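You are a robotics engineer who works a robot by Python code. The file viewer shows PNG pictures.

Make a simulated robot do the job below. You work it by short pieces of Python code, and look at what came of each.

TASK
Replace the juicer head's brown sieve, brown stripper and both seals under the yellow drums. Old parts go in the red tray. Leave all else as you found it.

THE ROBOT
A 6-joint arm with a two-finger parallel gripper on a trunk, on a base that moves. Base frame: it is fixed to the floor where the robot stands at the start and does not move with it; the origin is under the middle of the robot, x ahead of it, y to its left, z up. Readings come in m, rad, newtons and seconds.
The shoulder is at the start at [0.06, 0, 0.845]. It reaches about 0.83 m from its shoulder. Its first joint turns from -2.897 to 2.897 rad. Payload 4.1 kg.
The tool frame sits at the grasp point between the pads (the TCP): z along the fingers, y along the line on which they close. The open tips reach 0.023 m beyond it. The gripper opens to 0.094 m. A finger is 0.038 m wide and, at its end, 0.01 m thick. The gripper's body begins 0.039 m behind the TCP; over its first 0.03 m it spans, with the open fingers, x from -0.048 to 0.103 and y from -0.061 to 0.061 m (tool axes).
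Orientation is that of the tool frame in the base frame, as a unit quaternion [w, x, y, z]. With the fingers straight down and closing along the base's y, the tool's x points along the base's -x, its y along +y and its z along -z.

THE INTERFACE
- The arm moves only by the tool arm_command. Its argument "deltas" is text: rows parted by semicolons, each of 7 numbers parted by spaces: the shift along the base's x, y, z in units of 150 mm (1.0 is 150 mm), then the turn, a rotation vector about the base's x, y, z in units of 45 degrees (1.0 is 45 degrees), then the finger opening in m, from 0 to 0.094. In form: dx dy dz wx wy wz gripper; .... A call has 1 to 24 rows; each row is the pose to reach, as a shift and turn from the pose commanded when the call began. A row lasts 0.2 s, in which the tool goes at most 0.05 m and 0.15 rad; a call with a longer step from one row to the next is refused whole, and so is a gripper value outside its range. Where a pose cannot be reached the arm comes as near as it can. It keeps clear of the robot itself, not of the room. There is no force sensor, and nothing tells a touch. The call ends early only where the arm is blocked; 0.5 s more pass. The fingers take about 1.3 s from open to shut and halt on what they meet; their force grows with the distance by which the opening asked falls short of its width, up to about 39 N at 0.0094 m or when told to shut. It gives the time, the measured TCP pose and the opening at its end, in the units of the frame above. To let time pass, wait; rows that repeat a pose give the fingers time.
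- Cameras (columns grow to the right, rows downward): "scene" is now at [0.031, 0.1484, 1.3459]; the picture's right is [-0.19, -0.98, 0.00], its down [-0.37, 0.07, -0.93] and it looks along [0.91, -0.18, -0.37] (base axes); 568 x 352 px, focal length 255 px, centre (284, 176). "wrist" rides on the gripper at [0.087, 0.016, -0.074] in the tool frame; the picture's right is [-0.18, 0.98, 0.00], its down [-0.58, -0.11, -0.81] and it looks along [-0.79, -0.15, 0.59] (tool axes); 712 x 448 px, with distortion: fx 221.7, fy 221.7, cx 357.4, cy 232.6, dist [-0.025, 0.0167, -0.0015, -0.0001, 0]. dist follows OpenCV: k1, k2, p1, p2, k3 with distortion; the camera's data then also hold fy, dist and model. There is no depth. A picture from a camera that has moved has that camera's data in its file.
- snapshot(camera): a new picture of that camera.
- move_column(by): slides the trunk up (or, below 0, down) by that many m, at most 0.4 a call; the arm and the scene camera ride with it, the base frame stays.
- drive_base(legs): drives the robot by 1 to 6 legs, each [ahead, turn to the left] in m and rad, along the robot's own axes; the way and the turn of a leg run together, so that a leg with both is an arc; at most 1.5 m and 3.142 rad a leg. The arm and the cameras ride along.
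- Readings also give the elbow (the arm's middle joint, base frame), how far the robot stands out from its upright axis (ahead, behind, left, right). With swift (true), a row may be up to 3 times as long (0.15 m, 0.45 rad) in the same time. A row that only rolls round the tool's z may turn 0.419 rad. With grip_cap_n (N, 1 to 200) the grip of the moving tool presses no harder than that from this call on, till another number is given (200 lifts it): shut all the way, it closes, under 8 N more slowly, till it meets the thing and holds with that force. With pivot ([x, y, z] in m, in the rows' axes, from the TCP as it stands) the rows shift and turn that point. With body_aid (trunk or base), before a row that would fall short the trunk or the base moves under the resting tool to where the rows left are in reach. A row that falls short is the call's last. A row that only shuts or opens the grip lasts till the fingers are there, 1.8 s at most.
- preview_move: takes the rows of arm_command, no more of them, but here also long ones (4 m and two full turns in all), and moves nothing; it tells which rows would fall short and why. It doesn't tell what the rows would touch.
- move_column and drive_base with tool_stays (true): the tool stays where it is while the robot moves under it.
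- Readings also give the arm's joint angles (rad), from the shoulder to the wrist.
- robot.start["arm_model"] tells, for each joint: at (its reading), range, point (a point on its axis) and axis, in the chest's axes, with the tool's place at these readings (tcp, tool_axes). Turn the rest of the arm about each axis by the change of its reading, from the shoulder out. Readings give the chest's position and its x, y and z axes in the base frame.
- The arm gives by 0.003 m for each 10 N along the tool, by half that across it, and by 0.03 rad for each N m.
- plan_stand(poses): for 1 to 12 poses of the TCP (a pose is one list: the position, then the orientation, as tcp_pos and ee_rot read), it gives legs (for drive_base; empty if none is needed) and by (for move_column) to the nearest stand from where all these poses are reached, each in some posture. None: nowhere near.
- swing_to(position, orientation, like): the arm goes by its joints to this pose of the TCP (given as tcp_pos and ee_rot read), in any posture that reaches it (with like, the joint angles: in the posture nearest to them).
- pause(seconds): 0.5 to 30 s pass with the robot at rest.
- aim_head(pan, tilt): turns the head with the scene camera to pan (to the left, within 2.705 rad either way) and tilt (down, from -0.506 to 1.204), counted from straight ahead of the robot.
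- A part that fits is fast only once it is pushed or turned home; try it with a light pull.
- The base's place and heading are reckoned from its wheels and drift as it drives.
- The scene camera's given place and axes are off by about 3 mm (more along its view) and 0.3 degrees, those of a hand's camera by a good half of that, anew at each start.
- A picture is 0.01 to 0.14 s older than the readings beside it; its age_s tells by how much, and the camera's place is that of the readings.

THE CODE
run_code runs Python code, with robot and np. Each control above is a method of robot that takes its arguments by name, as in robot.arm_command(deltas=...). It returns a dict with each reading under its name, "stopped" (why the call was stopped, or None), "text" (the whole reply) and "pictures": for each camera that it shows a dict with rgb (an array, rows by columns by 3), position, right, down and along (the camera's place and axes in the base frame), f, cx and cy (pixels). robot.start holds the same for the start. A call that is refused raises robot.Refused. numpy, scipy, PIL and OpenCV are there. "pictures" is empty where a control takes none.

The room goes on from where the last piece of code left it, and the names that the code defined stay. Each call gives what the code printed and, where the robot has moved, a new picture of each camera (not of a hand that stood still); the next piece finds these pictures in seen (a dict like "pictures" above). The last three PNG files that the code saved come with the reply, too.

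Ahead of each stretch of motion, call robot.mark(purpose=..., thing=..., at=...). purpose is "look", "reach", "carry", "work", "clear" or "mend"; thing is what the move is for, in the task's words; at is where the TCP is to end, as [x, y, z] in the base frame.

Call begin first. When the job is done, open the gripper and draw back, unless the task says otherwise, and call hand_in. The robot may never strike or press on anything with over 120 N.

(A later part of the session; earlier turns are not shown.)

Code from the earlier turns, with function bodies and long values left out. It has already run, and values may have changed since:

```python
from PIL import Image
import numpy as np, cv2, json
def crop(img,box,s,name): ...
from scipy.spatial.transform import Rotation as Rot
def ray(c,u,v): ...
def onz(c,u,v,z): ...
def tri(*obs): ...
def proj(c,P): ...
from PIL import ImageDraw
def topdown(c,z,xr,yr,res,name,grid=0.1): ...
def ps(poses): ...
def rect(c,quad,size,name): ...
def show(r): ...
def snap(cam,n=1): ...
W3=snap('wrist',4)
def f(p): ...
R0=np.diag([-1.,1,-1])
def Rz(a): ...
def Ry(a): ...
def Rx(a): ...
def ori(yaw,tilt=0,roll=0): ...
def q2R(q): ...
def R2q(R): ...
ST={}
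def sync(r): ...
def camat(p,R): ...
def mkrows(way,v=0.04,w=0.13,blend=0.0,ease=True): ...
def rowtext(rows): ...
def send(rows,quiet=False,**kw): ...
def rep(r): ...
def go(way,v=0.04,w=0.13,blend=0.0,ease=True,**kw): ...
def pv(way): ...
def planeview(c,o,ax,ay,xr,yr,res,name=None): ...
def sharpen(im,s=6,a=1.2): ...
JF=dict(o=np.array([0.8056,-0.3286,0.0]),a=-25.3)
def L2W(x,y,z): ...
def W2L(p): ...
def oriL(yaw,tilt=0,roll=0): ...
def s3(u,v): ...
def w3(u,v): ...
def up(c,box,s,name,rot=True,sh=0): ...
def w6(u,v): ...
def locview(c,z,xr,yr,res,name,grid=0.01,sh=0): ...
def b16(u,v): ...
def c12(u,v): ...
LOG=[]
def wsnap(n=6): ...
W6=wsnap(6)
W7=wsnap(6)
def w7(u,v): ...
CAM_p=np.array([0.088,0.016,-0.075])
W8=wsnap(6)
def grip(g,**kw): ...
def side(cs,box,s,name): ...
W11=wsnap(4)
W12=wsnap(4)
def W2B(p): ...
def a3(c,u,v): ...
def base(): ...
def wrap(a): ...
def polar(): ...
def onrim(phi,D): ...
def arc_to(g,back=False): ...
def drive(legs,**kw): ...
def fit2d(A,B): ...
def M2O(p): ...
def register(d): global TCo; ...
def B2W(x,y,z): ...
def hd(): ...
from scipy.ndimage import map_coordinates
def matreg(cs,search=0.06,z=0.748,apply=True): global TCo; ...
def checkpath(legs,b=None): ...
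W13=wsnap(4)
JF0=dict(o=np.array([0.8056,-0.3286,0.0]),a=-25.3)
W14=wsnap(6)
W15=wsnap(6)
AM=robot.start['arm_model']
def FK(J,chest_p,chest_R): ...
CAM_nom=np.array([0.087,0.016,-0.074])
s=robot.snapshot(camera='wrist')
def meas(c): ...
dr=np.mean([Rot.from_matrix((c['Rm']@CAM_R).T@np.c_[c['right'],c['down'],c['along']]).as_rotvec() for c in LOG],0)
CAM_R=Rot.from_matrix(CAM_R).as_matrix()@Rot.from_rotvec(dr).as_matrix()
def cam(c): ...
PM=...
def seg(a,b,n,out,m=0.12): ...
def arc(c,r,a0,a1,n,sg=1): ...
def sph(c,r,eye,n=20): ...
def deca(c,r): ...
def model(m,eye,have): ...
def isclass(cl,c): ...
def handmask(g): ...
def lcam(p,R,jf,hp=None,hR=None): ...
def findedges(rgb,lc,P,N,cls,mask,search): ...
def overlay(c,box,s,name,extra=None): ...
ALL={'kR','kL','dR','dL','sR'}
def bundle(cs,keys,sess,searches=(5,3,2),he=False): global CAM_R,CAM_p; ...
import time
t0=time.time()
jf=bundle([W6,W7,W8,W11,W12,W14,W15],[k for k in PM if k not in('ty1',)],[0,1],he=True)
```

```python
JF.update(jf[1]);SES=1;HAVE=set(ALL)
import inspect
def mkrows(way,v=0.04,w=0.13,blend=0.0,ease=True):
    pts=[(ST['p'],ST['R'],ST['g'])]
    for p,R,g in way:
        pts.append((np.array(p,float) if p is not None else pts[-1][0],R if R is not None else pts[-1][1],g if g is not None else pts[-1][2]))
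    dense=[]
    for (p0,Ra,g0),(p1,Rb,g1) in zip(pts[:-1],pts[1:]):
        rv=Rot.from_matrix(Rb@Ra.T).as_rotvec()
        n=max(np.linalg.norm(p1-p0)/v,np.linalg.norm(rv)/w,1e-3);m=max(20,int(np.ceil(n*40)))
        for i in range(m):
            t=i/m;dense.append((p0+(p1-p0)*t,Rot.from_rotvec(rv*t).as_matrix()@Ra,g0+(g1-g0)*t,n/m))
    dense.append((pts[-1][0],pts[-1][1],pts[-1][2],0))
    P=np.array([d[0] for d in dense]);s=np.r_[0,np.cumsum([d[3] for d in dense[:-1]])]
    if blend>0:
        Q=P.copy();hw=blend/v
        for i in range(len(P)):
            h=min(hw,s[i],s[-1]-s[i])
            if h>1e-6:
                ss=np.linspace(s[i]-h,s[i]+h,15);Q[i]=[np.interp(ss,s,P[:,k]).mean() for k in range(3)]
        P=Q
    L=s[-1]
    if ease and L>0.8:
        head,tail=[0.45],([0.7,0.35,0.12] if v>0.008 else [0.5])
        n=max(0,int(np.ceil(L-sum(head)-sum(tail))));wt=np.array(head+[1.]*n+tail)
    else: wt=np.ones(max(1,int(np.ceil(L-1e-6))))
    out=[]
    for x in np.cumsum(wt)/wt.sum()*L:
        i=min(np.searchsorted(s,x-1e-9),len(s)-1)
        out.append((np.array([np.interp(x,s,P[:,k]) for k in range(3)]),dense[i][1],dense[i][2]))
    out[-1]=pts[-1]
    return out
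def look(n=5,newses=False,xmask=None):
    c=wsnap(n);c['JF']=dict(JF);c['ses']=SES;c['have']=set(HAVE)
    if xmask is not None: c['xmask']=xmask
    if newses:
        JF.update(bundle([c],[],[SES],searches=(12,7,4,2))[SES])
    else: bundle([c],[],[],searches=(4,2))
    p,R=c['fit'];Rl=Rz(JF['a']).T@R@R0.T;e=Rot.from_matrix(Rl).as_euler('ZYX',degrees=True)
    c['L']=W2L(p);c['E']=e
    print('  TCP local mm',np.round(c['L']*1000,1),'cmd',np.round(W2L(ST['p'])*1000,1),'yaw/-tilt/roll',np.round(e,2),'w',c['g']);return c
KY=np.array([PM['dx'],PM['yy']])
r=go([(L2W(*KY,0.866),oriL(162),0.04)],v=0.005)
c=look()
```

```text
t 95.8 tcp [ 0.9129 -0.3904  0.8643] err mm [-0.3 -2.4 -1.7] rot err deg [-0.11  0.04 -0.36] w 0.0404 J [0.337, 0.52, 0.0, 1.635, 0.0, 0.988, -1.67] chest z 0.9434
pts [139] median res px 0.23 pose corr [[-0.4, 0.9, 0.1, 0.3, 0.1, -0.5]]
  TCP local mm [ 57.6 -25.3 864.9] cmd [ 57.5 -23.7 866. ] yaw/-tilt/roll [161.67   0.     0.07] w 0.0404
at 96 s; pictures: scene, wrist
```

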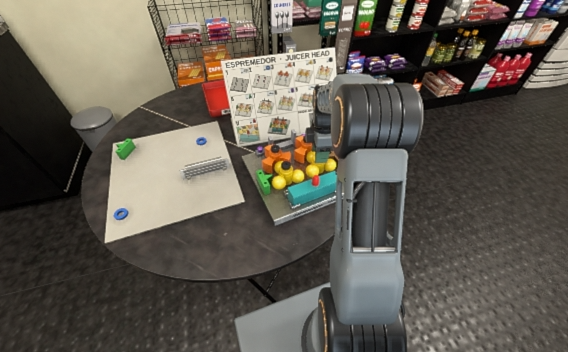

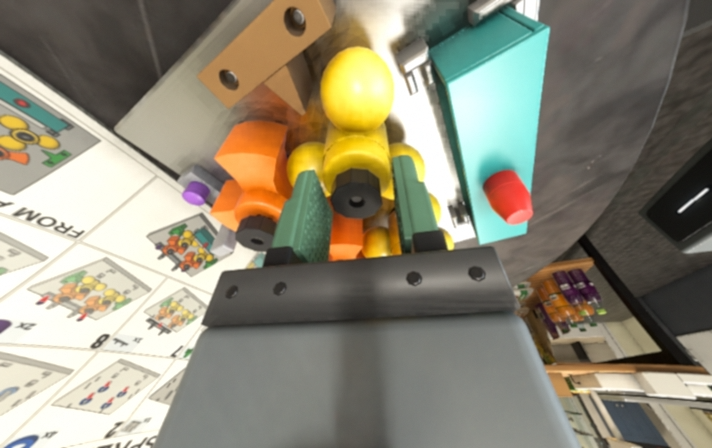

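```python
def debias(c,k=1.0):
    p,R=c['fit'];ST['p']=ST['p']+k*(p-ST['p']);ST['R']=Rot.from_rotvec(k*Rot.from_matrix(R@ST['R'].T).as_rotvec()).as_matrix()@ST['R']
debias(c,0.9)
r=send([(L2W(*KY,0.8652),oriL(162),0.034)],quiet=True)
r=grip(0.0)
KR0=look()
robot.mark(purpose="work", thing="black knob of the right yellow drum", at=list(L2W(*KY,0.87)))
r=go([(L2W(*KY,0.8702),None,0.0)],v=0.0025,ease=False)
KR1=look()
side([KR0,KR1],(290,90,430,250),4.5,'a.png')
```

```text
t 97.3 tcp [ 0.9126 -0.3893  0.8647] err mm [-0.6 -1.3 -0.5] rot err deg [-0.17  0.19  0.15] w 0.0272 J [0.337, 0.525, 0.0, 1.625, 0.0, 0.995, -1.677] chest z 0.9434
pts [146] median res px 0.23 pose corr [[0.0, 0.3, -0.2, 0.1, -0.1, -0.4]]
  TCP local mm [ 58.1 -24.4 865.6] cmd [ 57.5 -23.7 865.2] yaw/-tilt/roll [162.14  -0.02   0.21] w 0.0272
t 97.9 tcp [ 0.9126 -0.3893  0.8647] err mm [-0.6 -1.3 -5.5] rot err deg [-0.28  0.23  0.  ] w 0.0272 J [0.337, 0.524, 0.0, 1.627, 0.0, 0.997, -1.676] chest z 0.9444
pts [145] median res px 0.23 pose corr [[-0.0, 0.3, -0.1, 0.2, -0.2, -0.1]]
  TCP local mm [ 58.1 -24.3 865.6] cmd [ 57.5 -23.7 870.2] yaw/-tilt/roll [162.05  -0.     0.29] w 0.0272
at 98 s; pictures: scene, wrist, a.png
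```

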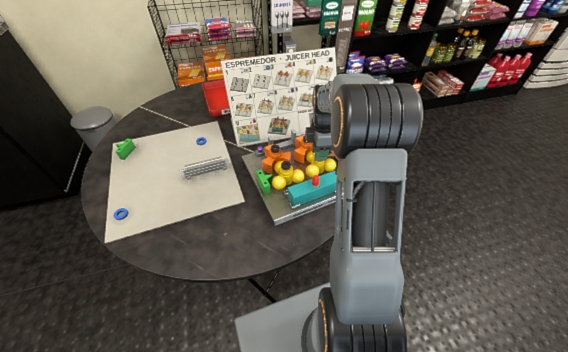

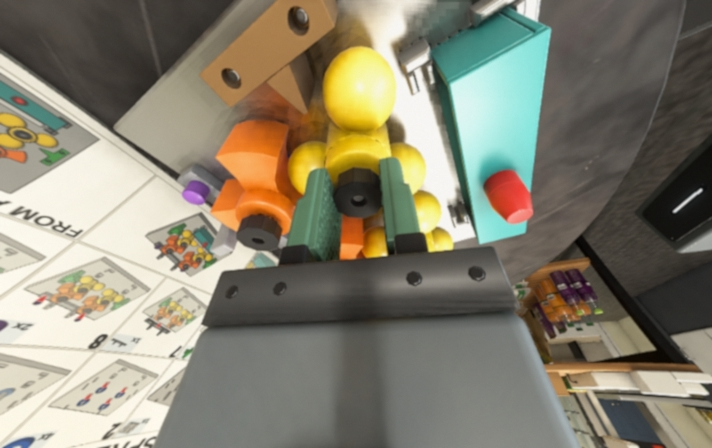

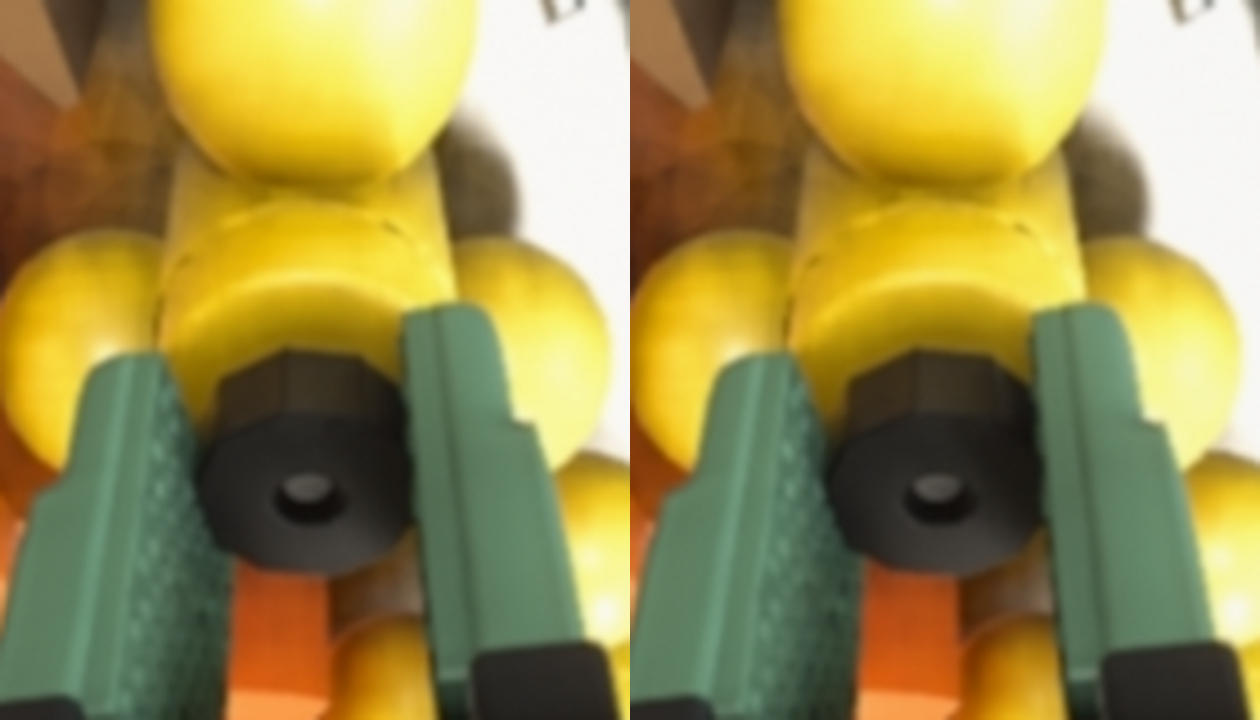

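```python
r=send([(L2W(0.058,-0.0243,0.8662),oriL(162),0.0),(L2W(0.058,-0.0243,0.8662),oriL(164.5),0.0)])
KR2=look()
side([KR1,KR2],(290,90,430,250),4.5,'a.png')
```

```text
t 98.6 tcp [ 0.9126 -0.3893  0.8647] err mm [-0.8 -0.6 -1.5] rot err deg [-0.07  0.15 -0.5 ] w 0.0272 J [0.337, 0.524, 0.0, 1.628, -0.002, 0.993, -1.707] chest z 0.9447
pts [141] median res px 0.23 pose corr [[0.7, 0.3, 1.0, 0.0, -0.3, -2.6]]
  TCP local mm [ 58.1 -24.5 865.6] cmd [ 58.  -24.3 866.2] yaw/-tilt/roll [163.73   0.03   0.13] w 0.0272
at 99 s; pictures: scene, wrist, a.png
```

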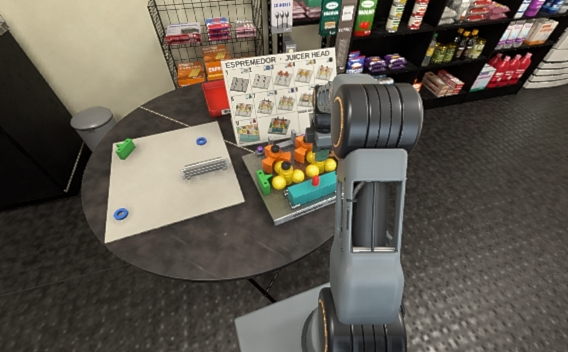

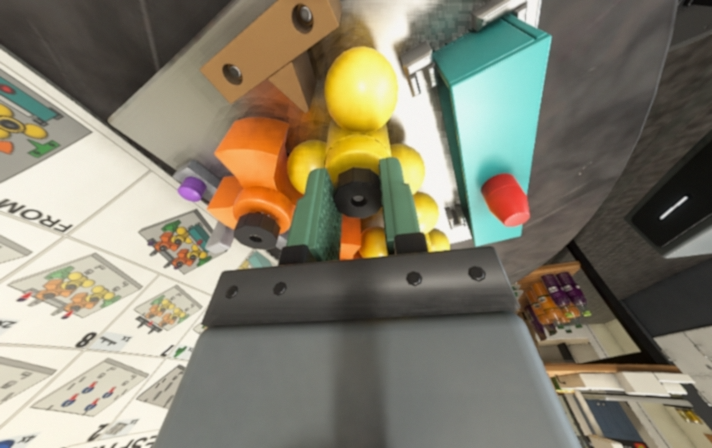

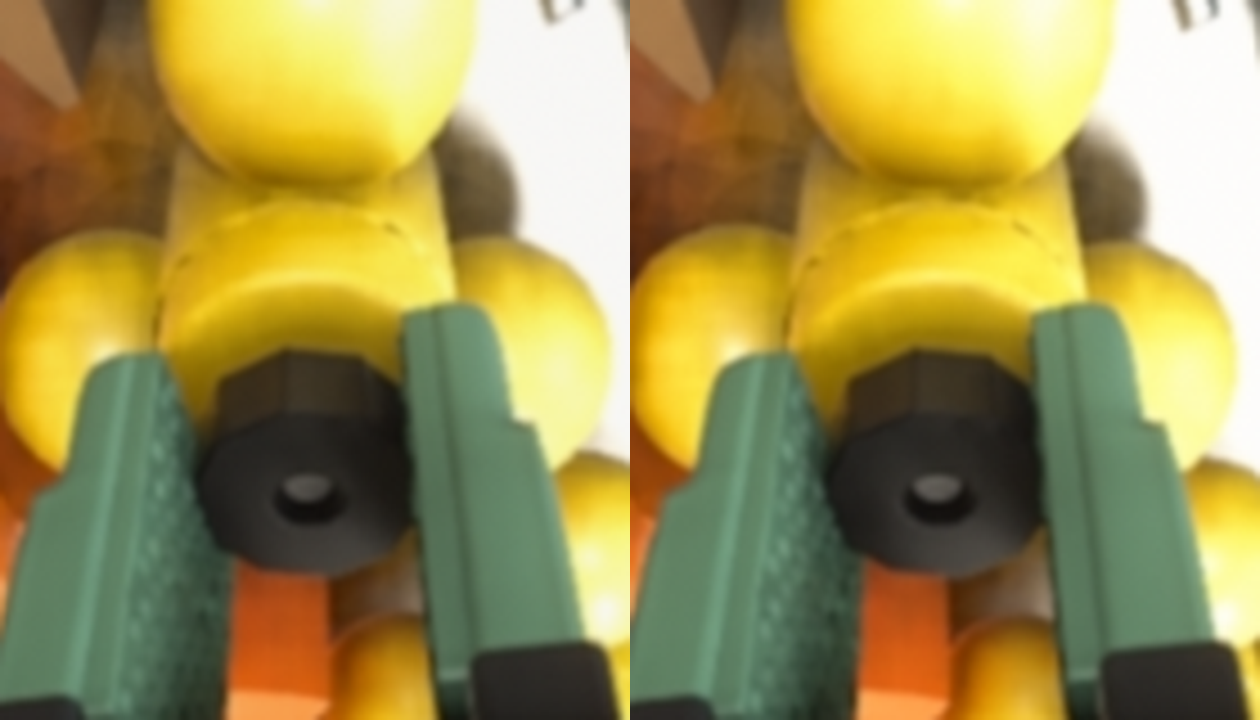

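```python
r=go([(L2W(0.058,-0.0243,0.867),oriL(195),0.0)],w=0.13)
KR3=look()
side([KR2,KR3],(290,90,430,250),4.5,'a.png')
```

```text
t 100.3 tcp [ 0.9127 -0.3897  0.8648] err mm [-0.7 -1.  -2.2] rot err deg [-0.11  0.01  0.04] w 0.027 J [0.337, 0.52, 0.0, 1.632, -0.002, 0.99, -2.251] chest z 0.9446
pts [127] median res px 0.24 pose corr [[0.3, 0.7, 0.8, 0.5, -0.3, -0.7]]
  TCP local mm [ 58.6 -24.  866. ] cmd [ 58.  -24.3 867. ] yaw/-tilt/roll [-164.99    0.03    0.05] w 0.027
at 100 s; pictures: scene, wrist, a.png
```

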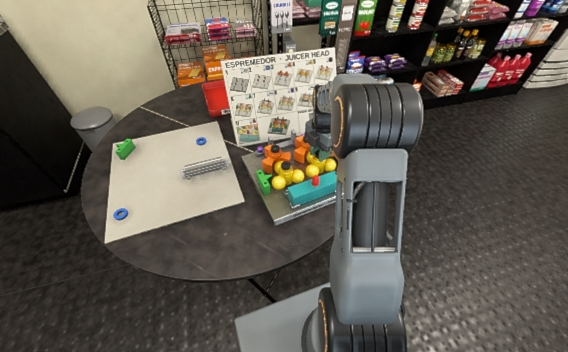

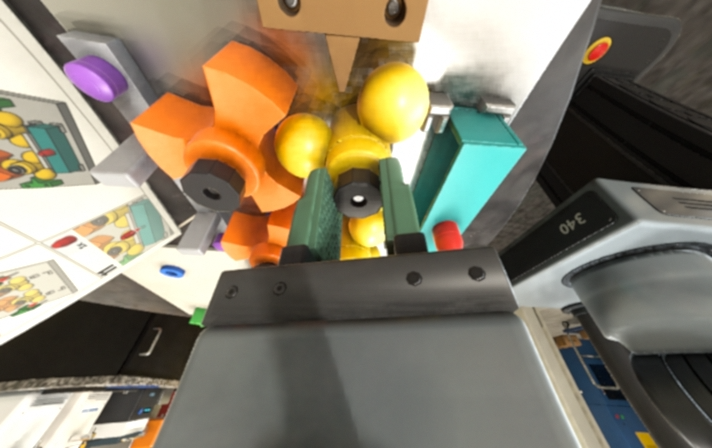

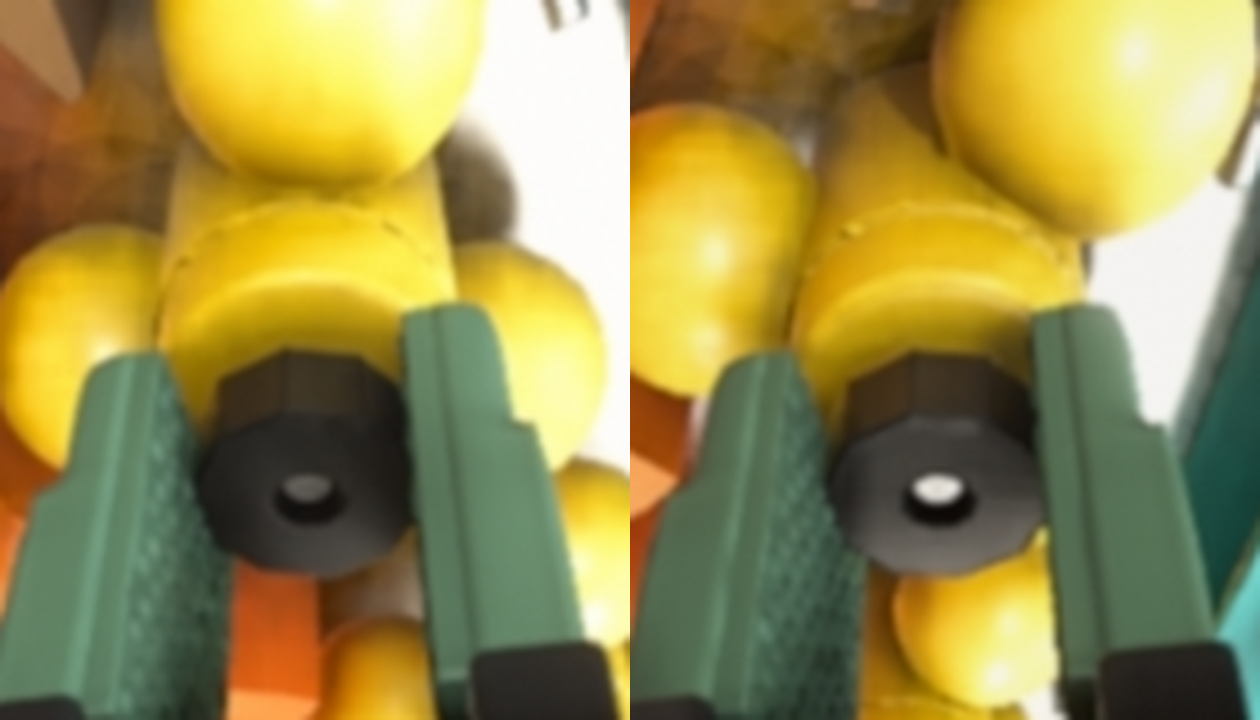

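```python
r=go([(L2W(0.058,-0.0243,0.8685),oriL(234),0.0)],w=0.14)
KR4=look()
side([KR3,KR4],(290,90,430,250),4.5,'a.png')
```

```text
t 102.2 tcp [ 0.9127 -0.3898  0.865 ] err mm [-0.7 -1.1 -3.5] rot err deg [-0.36  0.03 -0.04] w 0.027 J [0.337, 0.522, 0.0, 1.63, -0.003, 0.993, -2.927] chest z 0.9446
pts [145] median res px 0.38 pose corr [[0.6, 1.5, 0.6, 0.5, 0.1, -0.3]]
  TCP local mm [ 58.5 -23.6 865.9] cmd [ 58.  -24.3 868.5] yaw/-tilt/roll [-126.03   -0.12    0.23] w 0.027
at 102 s; pictures: scene, wrist, a.png
```

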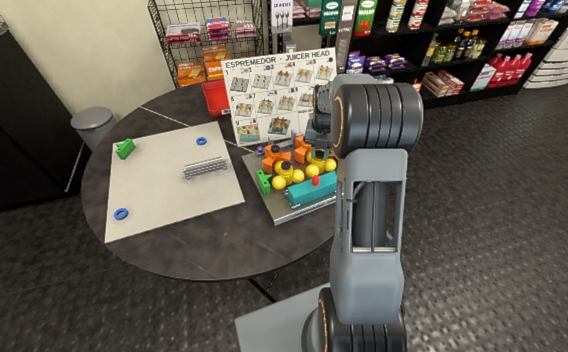

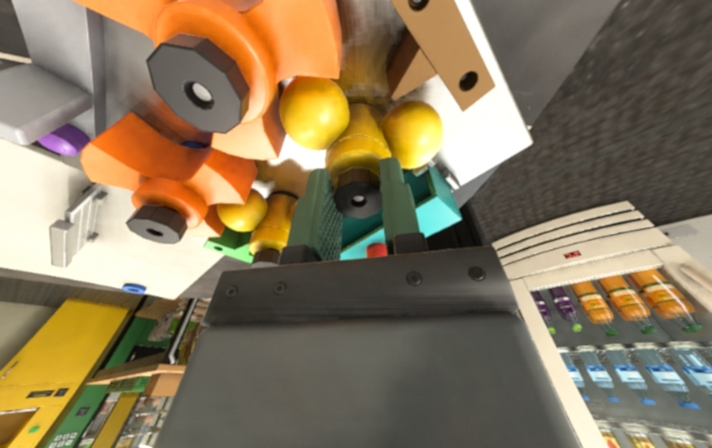

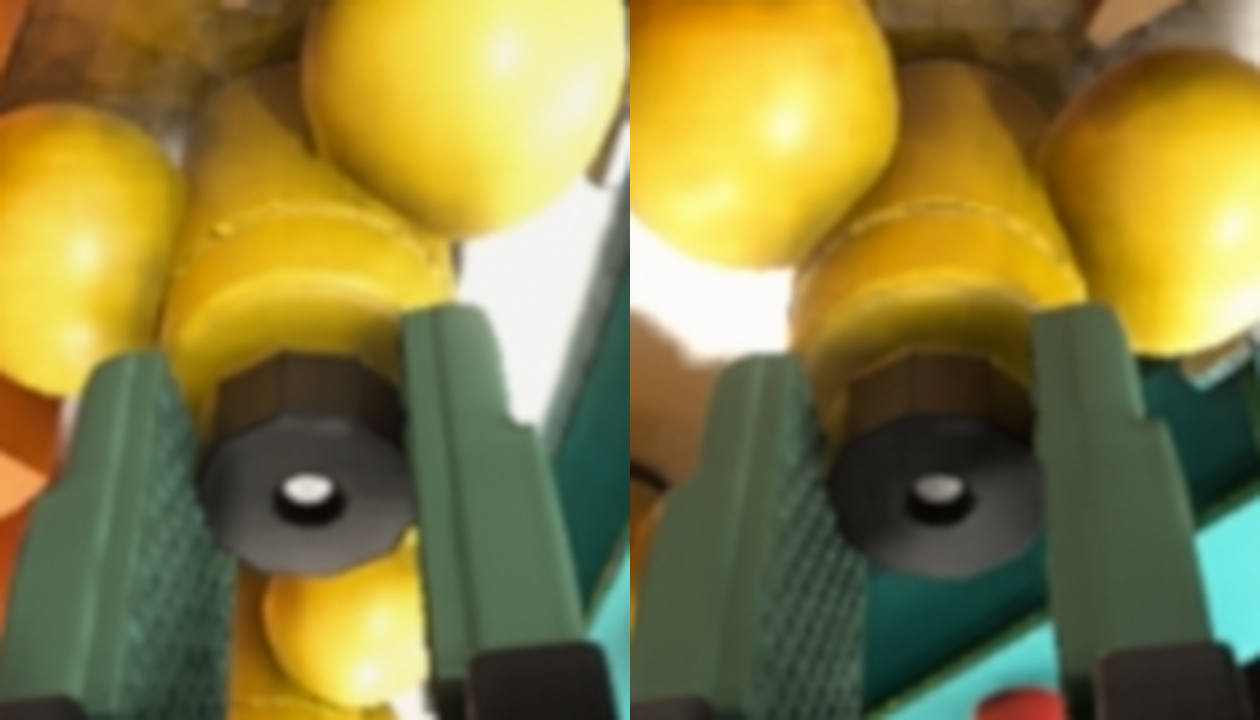

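```python
r=go([(L2W(0.058,-0.0243,0.8735),None,0.0)],v=0.002,ease=False)
KR5=look()
side([KR4,KR5],(290,90,430,250),4.5,'a.png')
overlay(KR5,(60,0,560,270),2.6,'b.png')
```

```text
t 102.9 tcp [ 0.9128 -0.3898  0.865 ] err mm [-0.6 -1.1 -8.5] rot err deg [-0.5   0.11 -0.04] w 0.027 J [0.337, 0.52, 0.0, 1.628, -0.005, 0.997, -2.927] chest z 0.9444
pts [151] median res px 0.36 pose corr [[0.4, 2.2, 0.6, 0.5, 0.1, 0.3]]
  TCP local mm [ 58.5 -23.5 865.9] cmd [ 58.  -24.3 873.5] yaw/-tilt/roll [-126.01   -0.24    0.29] w 0.027
at 103 s; pictures: scene, wrist, a.png, b.png
```

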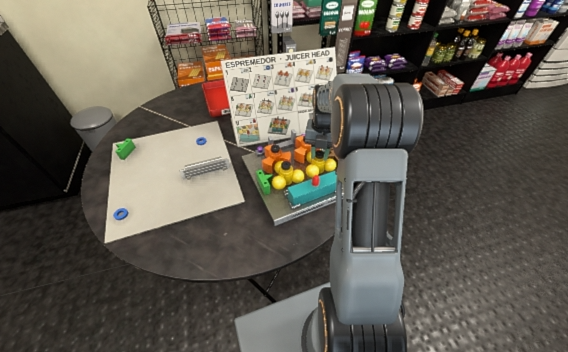

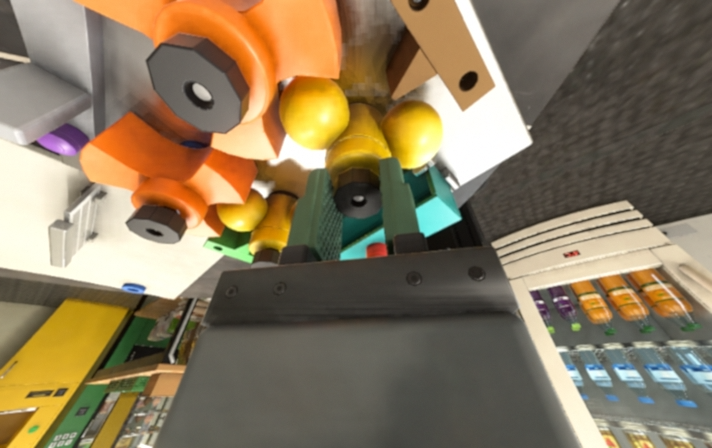

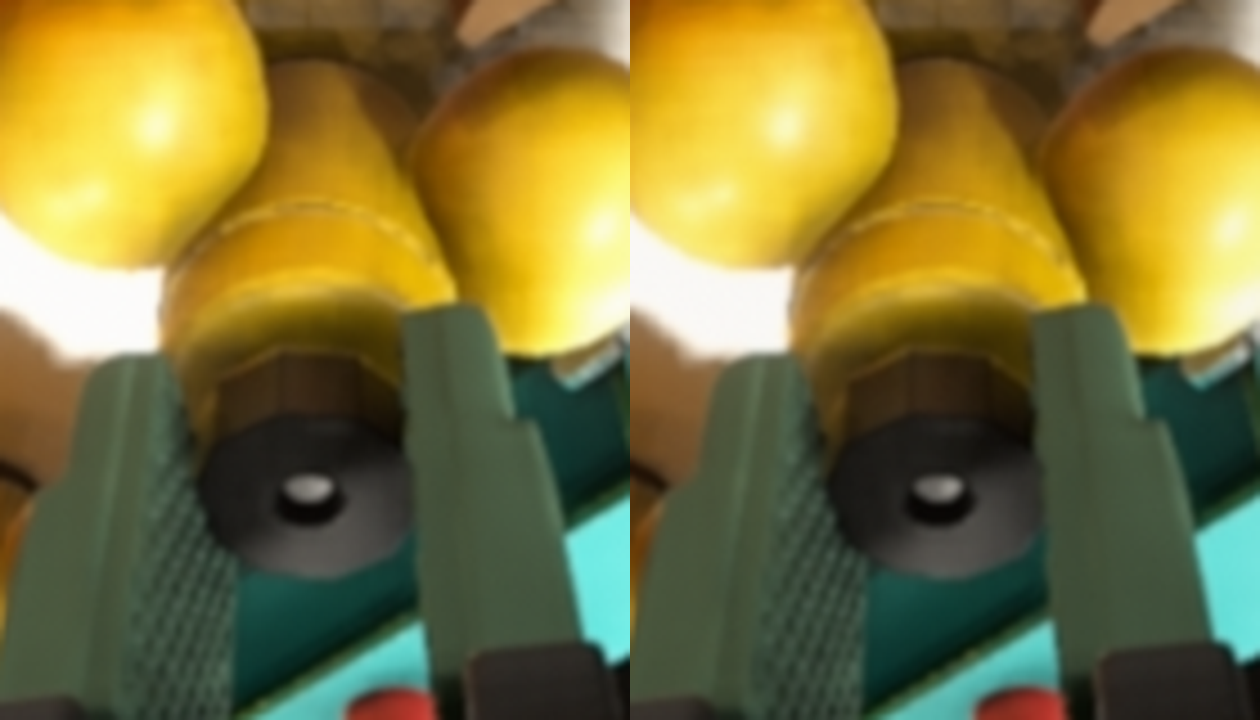

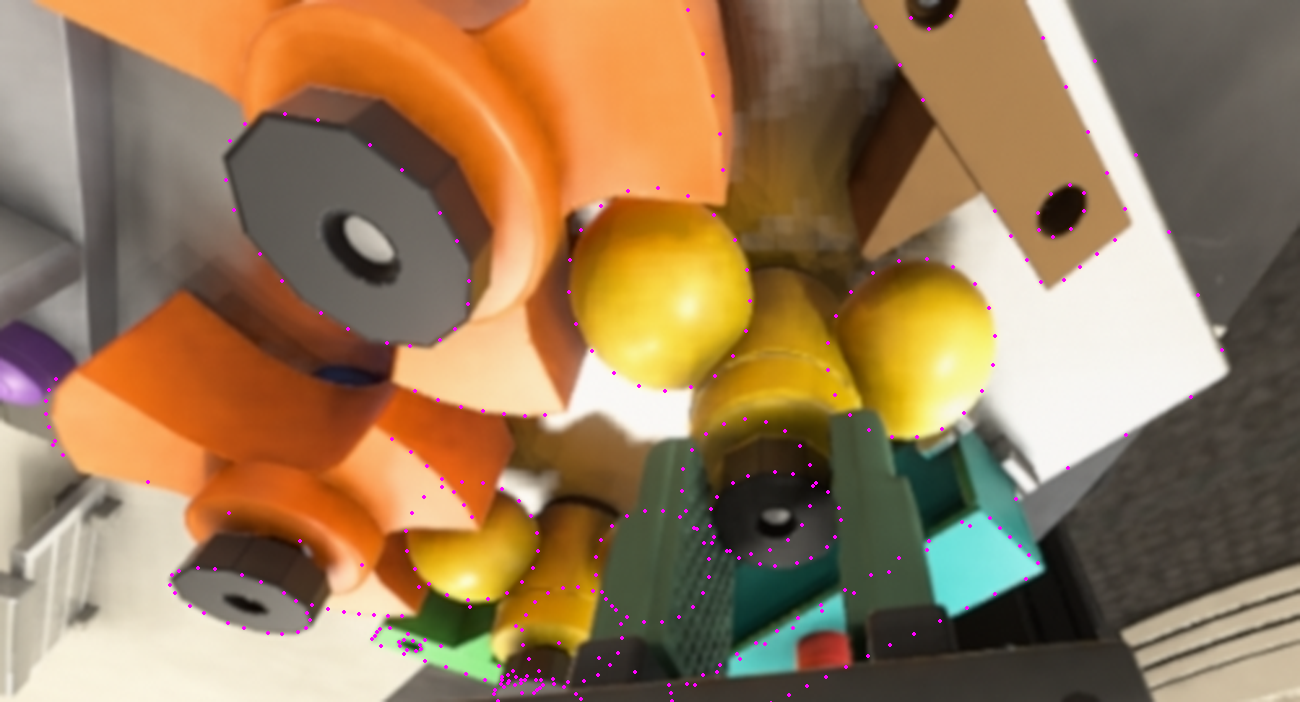

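```python
def rollrows(p0,p1,y0,y1,g,step=23.5):
    n=int(np.ceil(abs(y1-y0)/step));return [(np.array(p0)+(np.array(p1)-p0)*(i+1)/n,oriL(y0+(y1-y0)*(i+1)/n),g) for i in range(n)]
pk=L2W(0.0579,-0.0240,0.8657)
r=send([(pk,oriL(234),0.0)],quiet=True)
r=grip(0.039)
r=send(rollrows(pk,pk,234,-90,0.039))
c=look()
r=grip(0.0)
KR6=look()
pu=pk+np.array([0,0,0.002]);r=send([(pu,oriL(-90),0.0)]+rollrows(pu,pu,-90,-54,0.0))
KR7=look()
side([KR6,KR7],(290,90,430,250),4.5,'a.png')
```

```text
t 104.7 tcp [ 0.9165 -0.3898  0.8649] err mm [ 3.1 -1.4 -0.8] rot err deg [-0.22 -0.06  0.07] w 0.0391 J [0.339, 0.524, 0.0, 1.625, -0.003, 0.995, -2.934] chest z 0.9446
t 108.0 tcp [ 0.9141 -0.3876  0.8663] err mm [0.7 0.8 0.6] rot err deg [ 0.04  0.16 -0.14] w 0.0391 J [0.337, 0.525, 0.0, 1.621, 0.003, 0.997, 2.726] chest z 0.9446
pts [170] median res px 0.46 pose corr [[-0.8, 2.4, -0.7, 0.7, 0.7, 0.1]]
  TCP local mm [ 57.6 -21.8 865.8] cmd [ 57.9 -24.  865.7] yaw/-tilt/roll [-90.15  -0.04  -0.31] w 0.0391
t 109.4 tcp [ 0.9145 -0.3879  0.8662] err mm [1.1 0.5 0.5] rot err deg [-0.12  0.19  0.37] w 0.0276 J [0.337, 0.527, 0.0, 1.621, 0.002, 0.997, 2.717] chest z 0.9446
pts [179] median res px 0.40 pose corr [[0.1, 2.2, -0.7, 0.1, 0.5, -1.1]]
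  TCP local mm [ 58.1 -21.6 865.8] cmd [ 57.9 -24.  865.7] yaw/-tilt/roll [-89.76  -0.14  -0.21] w 0.0276
t 110.5 tcp [ 0.9137 -0.3872  0.8664] err mm [ 0.3  1.2 -1.3] rot err deg [-0.23 -0.1   0.08] w 0.0271 J [0.335, 0.524, 0.0, 1.627, -0.003, 0.993, 2.096] chest z 0.9446
pts [143] median res px 0.41 pose corr [[-0.9, 2.4, -0.1, -0.3, 0.7, -0.2]]
  TCP local mm [ 56.3 -21.4 865.9] cmd [ 57.9 -24.  867.7] yaw/-tilt/roll [-53.87  -0.15   0.  ] w 0.0271
at 110 s; pictures: scene, wrist, a.png
```

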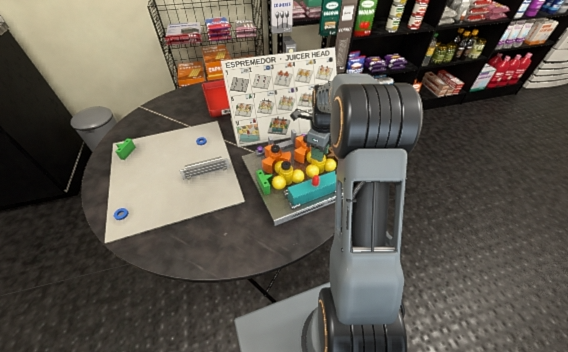

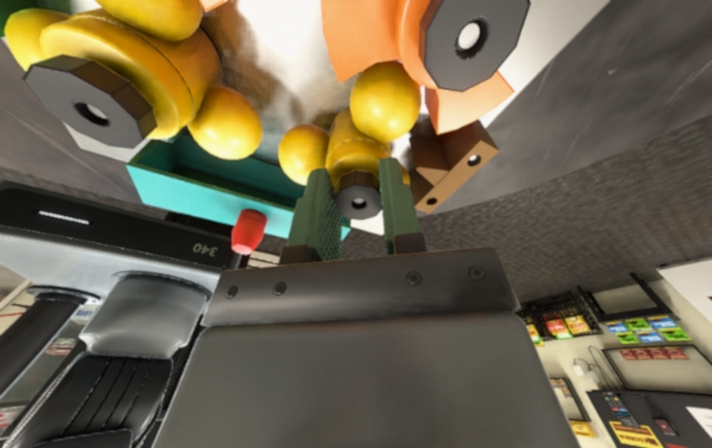

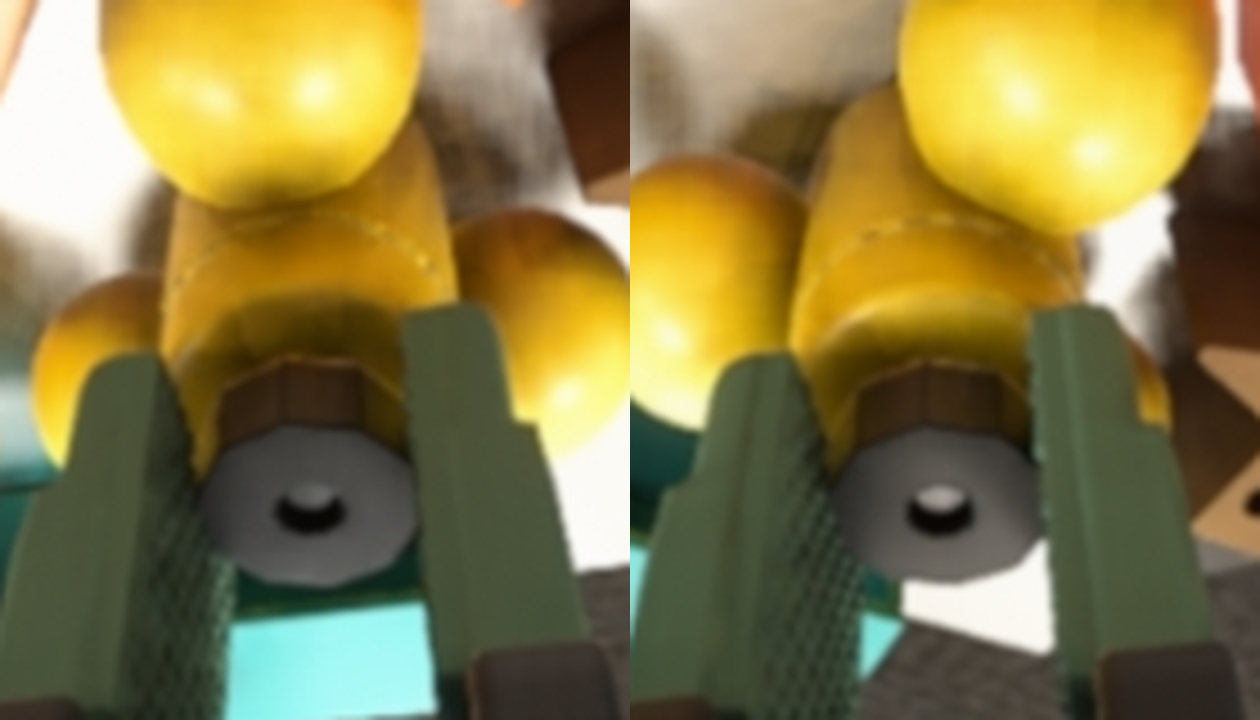

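```python
KRS=[]
y=-54
for dy in (94,94,94):
    r=send(rollrows(pu,pu,y,y+dy,0.0));y+=dy
    c=look();KRS.append(c)
    if c['L'][2]>0.8672: break
print('total turn',72+y+90)
side([KR7]+KRS,(310,120,410,230),3.4,'a.png')
```

```text
t 111.6 tcp [ 0.9125 -0.3908  0.8675] err mm [-0.9 -2.4 -0.2] rot err deg [ 0.01 -0.11  0.19] w 0.0271 J [0.337, 0.518, 0.0, 1.635, 0.0, 0.99, 0.45] chest z 0.9446
pts [90] median res px 0.48 pose corr [[-2.2, 2.1, -0.4, 0.6, 0.5, 0.0]]
  TCP local mm [ 55.8 -25.7 866.4] cmd [ 57.9 -24.  867.7] yaw/-tilt/roll [40.22  0.04  0.04] w 0.0271
t 112.9 tcp [ 0.9147 -0.3897  0.8663] err mm [ 1.3 -1.3 -1.4] rot err deg [-0.19  0.13  0.59] w 0.0271 J [0.339, 0.52, 0.0, 1.628, -0.005, 0.997, -1.196] chest z 0.9447
pts [190] median res px 0.25 pose corr [[-0.6, -0.2, 0.1, -0.0, -0.4, -1.2]]
  TCP local mm [ 59.4 -26.  866.6] cmd [ 57.9 -24.  867.7] yaw/-tilt/roll [134.46   0.2    0.14] w 0.0271
t 114.0 tcp [ 0.9158 -0.3899  0.8672] err mm [ 2.4 -1.5 -0.5] rot err deg [ 0.07 -0.34  0.09] w 0.0271 J [0.337, 0.52, 0.0, 1.627, -0.005, 0.99, -2.826] chest z 0.9447
pts [147] median res px 0.42 pose corr [[0.3, 2.6, -0.2, 0.5, -0.1, -1.0]]
  TCP local mm [ 59.7 -22.3 867.2] cmd [ 57.9 -24.  867.7] yaw/-tilt/roll [-131.91    0.39    0.07] w 0.0271
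total turn 390
at 114 s; pictures: scene, wrist, a.png
```

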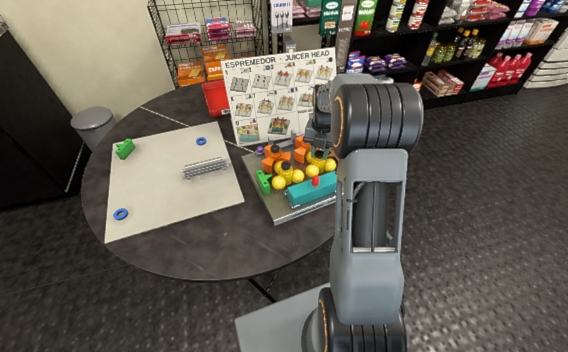

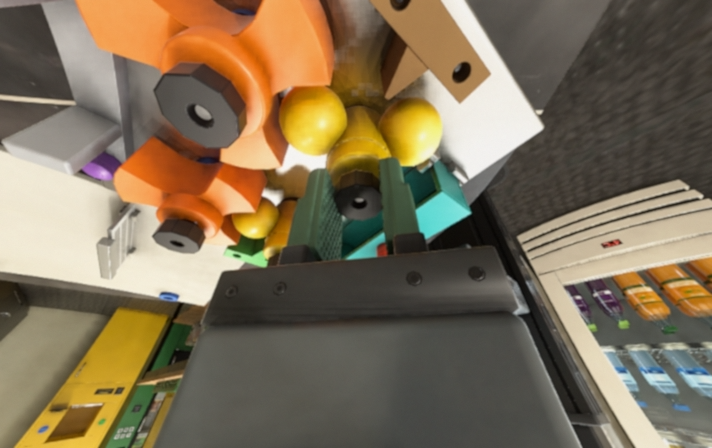

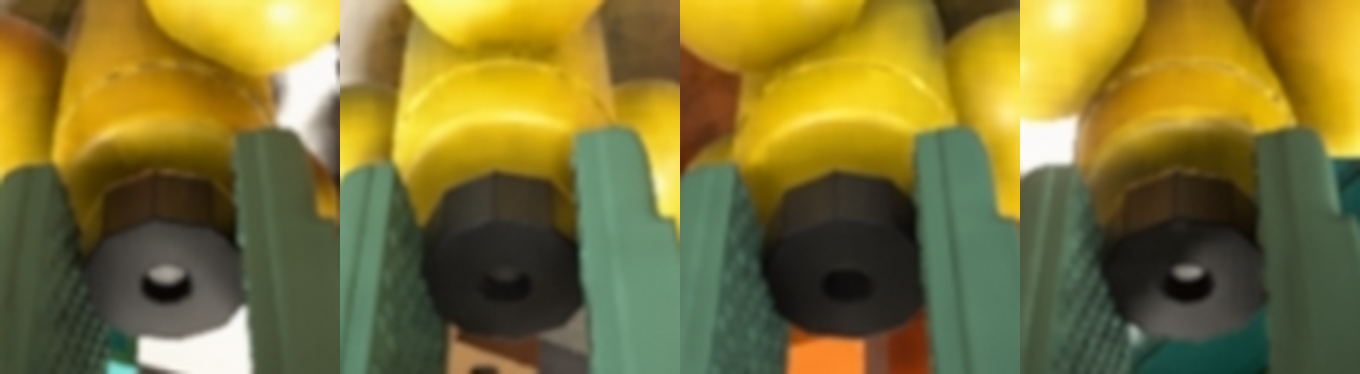

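```python
r=go([(L2W(0.0585,-0.0235,0.8707),None,0.0)],v=0.002,ease=False)
KR8=look()
side([KRS[-1],KR8],(290,90,430,250),4.5,'a.png')
```

```text
t 114.5 tcp [ 0.9158 -0.3899  0.8672] err mm [ 1.6 -1.7 -3.5] rot err deg [-0.18 -0.27  0.2 ] w 0.0271 J [0.337, 0.52, 0.0, 1.627, -0.007, 0.991, -2.826] chest z 0.9446
pts [140] median res px 0.42 pose corr [[0.3, 2.7, -0.2, 0.7, -0.2, -0.6]]
  TCP local mm [ 59.7 -22.2 867.2] cmd [ 58.5 -23.5 870.7] yaw/-tilt/roll [-131.78    0.33    0.2 ] w 0.0271
at 115 s; pictures: scene, wrist, a.png
```

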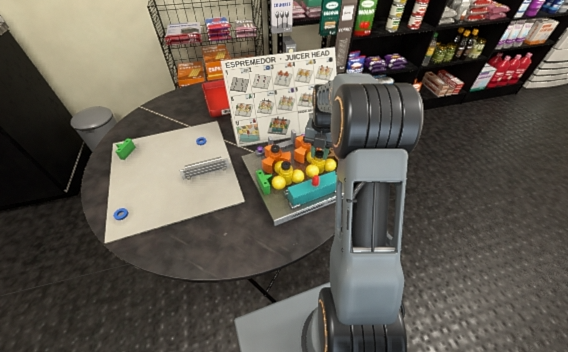

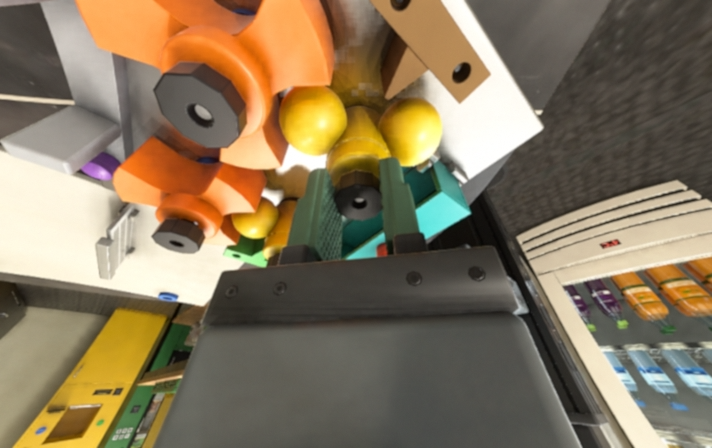

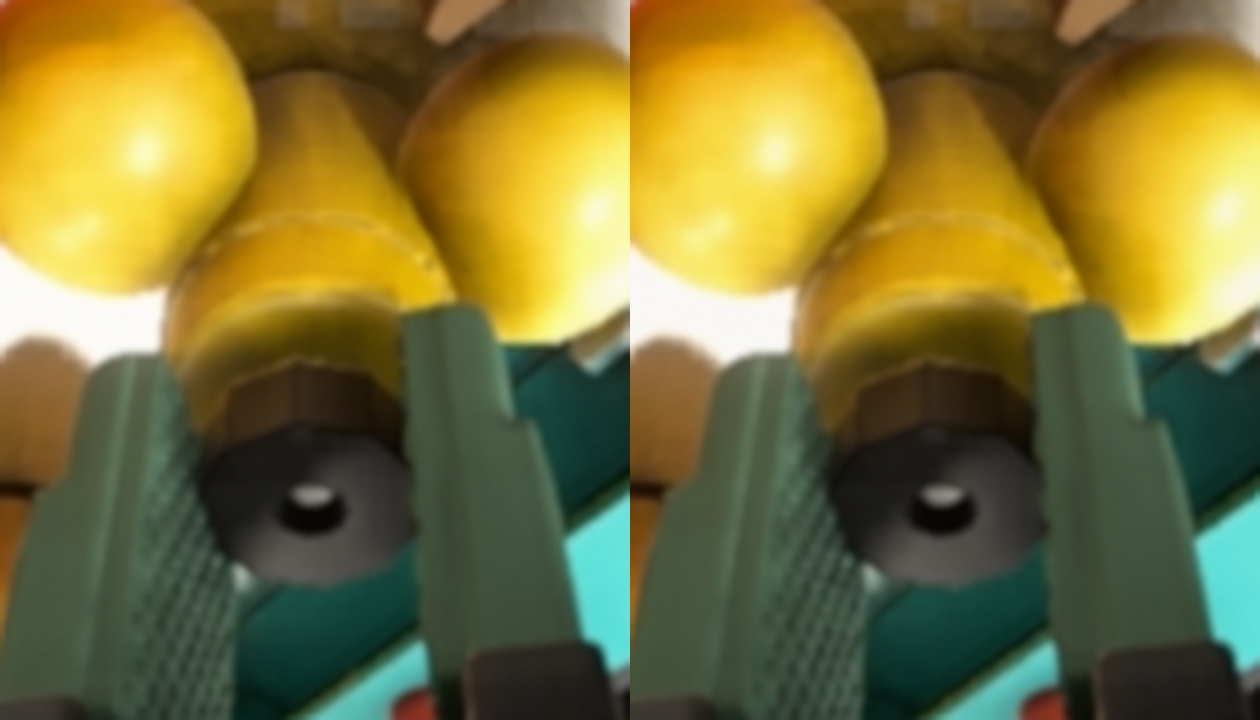

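```python
for c in [KR3,KR4,KR6,KR7]+KRS: c['have']=ALL-{'kR'}
HAVE=ALL-{'kR'}
cs=[W6,W7,W11,W12,W14,W15,KR0,KR3,KR4,KR6,KR7]+KRS
for c in cs:
    if c['ses']==0: c['JF']=jf[0]
    else: c['JF']=dict(JF)
jf=bundle(cs,[k for k in PM if k not in('ty1',)],[0,1],searches=(4,3,2),he=True);print(jf);print({k:round(float(v)*1000,1) for k,v in PM.items()})
JF.update(jf[1])
for c in [KR0,KR3,KR4,KR6,KR7]+KRS:
    p,R=c['fit'];k=np.array([PM['dx'],PM['yy'],W2L(p)[2]]);print(np.round(W2L(p)*1000,1),'axis in tool',np.round(R.T@(L2W(*k)-p)*1000,1))
```

```text
hand-eye [ 1.3427  0.4466 -0.0897  0.6038 -0.0243 -0.6407] [ 0.0894  0.0164 -0.0755]
pts [329, 156, 137, 182, 224, 158, 146, 120, 147, 178, 143, 113, 185, 147] median res px 0.24 pose corr [[-0.4, 0.4, 0.1, -0.0, 0.5, -0.1], [-0.3, -0.3, -0.2, -0.6, 0.2, -0.5], [0.2, -0.4, 0.3, -0.1, 0.4, 0.7], [0.5, 0.3, -0.2, 0.0, -0.1, -0.1], [-0.3, -0.5, -0.6, 0.1, 0.1, 0.7], [0.2, -0.3, 0.4, 0.3, 0.1, 0.5], [0.3, -0.0, -0.2, 0.0, 0.2, 0.5], [-0.1, -0.1, 0.7, -0.0, -0.3, -0.1], [0.3, -0.1, 0.7, 0.8, -0.1, -0.5], [0.0, -0.3, -0.7, -0.1, -0.0, -0.7], [-0.3, -0.4, 0.1, -0.3, -0.0, 0.6], [-0.3, 1.0, -0.2, -0.1, 0.2, -0.3], [0.2, -0.3, 0.2, -0.2, -0.3, -0.3], [-0.1, 1.0, -0.3, 0.3, -0.1, -0.4]]
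{0: {'o': array([ 0.8047, -0.3291,  0.    ]), 'a': np.float64(-25.230862961950518)}, 1: {'o': array([ 0.8726, -0.3432,  0.    ]), 'a': np.float64(-25.776904734163193)}}
{'tx': 79.1, 'ty0': -123.6, 'ty1': -84.5, 'tz': 822.9, 'dx': 57.6, 'oy': 56.6, 'yy': -23.8, 'Ro': 49.6, 'oz': 821.8, 'kr': 14.8, 'kz': 853.0, 'hr': 4.4, 'bd': 35.8, 'bz': 803.7, 'br': 20.7, 'sx0': 120.3, 'sx1': 137.9, 'sy0': -46.6, 'sy1': 22.6, 'sz': 812.6, 'shd': 21.8, 'px': 148.4, 'py0': -141.3, 'py1': 145.6, 'pz': 772.1}
[ 56.9 -23.5 865.5] axis in tool [ 0.8  0.1 -0. ]
[ 57.  -23.8 865.9] axis in tool [0.6 0.1 0. ]
[ 57.3 -24.2 865.9] axis in tool [ 0.5  0.  -0. ]
[ 57.6 -22.8 865.9] axis in tool [-1.  0.  0.]
[ 56.6 -22.6 866.1] axis in tool [-1.5  0.1  0. ]
[ 56.4 -24.8 866.6] axis in tool [-1.6  0.1 -0. ]
[ 58.6 -24.7 866.6] axis in tool [-1.4  0.1 -0. ]
[ 58.5 -22.9 867.1] axis in tool [-1.2 -0.1 -0. ]
at 115 s; pictures: none, as the robot has not moved
```

```python
KY=np.array([PM['dx'],PM['yy']])
def stroke(k,z,y0,steps,pre=0.0025,pitch=0.0015):
    out=[];y=y0
    for dy in steps:
        z1=z+pitch*abs(y+dy-y0)/360
        r=send(rollrows(ST['p'],L2W(*k,z1+pre),y,y+dy,0.0),quiet=True);y+=dy
        c=look(3);out.append(c)
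        if c['L'][2]>z1+pre-0.0009: print('free');break
    return y,out
pk=L2W(*KY,0.8672)
r=send([(L2W(0.0583,-0.0232,0.8675),ST['R'],0.0)],quiet=True)
r=grip(0.039,quiet=True)
r=send(rollrows(ST['p'],pk,228,-100,0.039),quiet=True)
c=look(3)
debias(c,0.7);r=send([(pk,oriL(-100),0.033)],quiet=True)
r=grip(0.0);c=look(3)
y,out=stroke(KY,c['L'][2],-100,(112,112,112));print(y)
side([c]+out,(310,120,410,230),3.4,'a.png')
```

```text
pts [167] median res px 0.29 pose corr [[-0.2, 0.4, -0.4, -0.4, -0.4, 0.8]]
  TCP local mm [ 57.9 -23.6 868.6] cmd [ 57.6 -23.8 867.2] yaw/-tilt/roll [-100.2    -0.11   -0.07] w 0.0388
t 120.3 tcp [ 0.9131 -0.3902  0.8668] err mm [-1.1 -0.6 -0.4] rot err deg [-0.15  0.05  0.29] w 0.0284 J [0.339, 0.522, 0.0, 1.625, 0.0, 0.998, 2.89] chest z 0.9441
pts [164] median res px 0.38 pose corr [[0.4, 1.2, 0.3, 0.4, 0.3, 0.2]]
  TCP local mm [ 57.6 -23.5 867.5] cmd [ 57.6 -23.8 867.2] yaw/-tilt/roll [-99.75  -0.14  -0.02] w 0.0284
pts [95] median res px 0.24 pose corr [[-0.1, -0.1, -0.5, 0.0, 0.1, 0.2]]
  TCP local mm [ 57.3 -23.9 868.1] cmd [ 57.6 -23.8 870.5] yaw/-tilt/roll [12.39 -0.03  0.01] w 0.0284
pts [184] median res px 0.21 pose corr [[0.0, 0.5, -0.6, 0.1, -0.6, 0.6]]
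  TCP local mm [ 57.9 -24.  868.1] cmd [ 57.6 -23.8 870.9] yaw/-tilt/roll [124.51  -0.04   0.28] w 0.0287
pts [154] median res px 0.35 pose corr [[0.2, -0.0, 0.4, 1.0, -0.1, 0.4]]
  TCP local mm [ 57.7 -23.6 868.8] cmd [ 57.6 -23.8 871.4] yaw/-tilt/roll [-123.78    0.09    0.17] w 0.0287
236
at 125 s; pictures: scene, wrist, a.png
```

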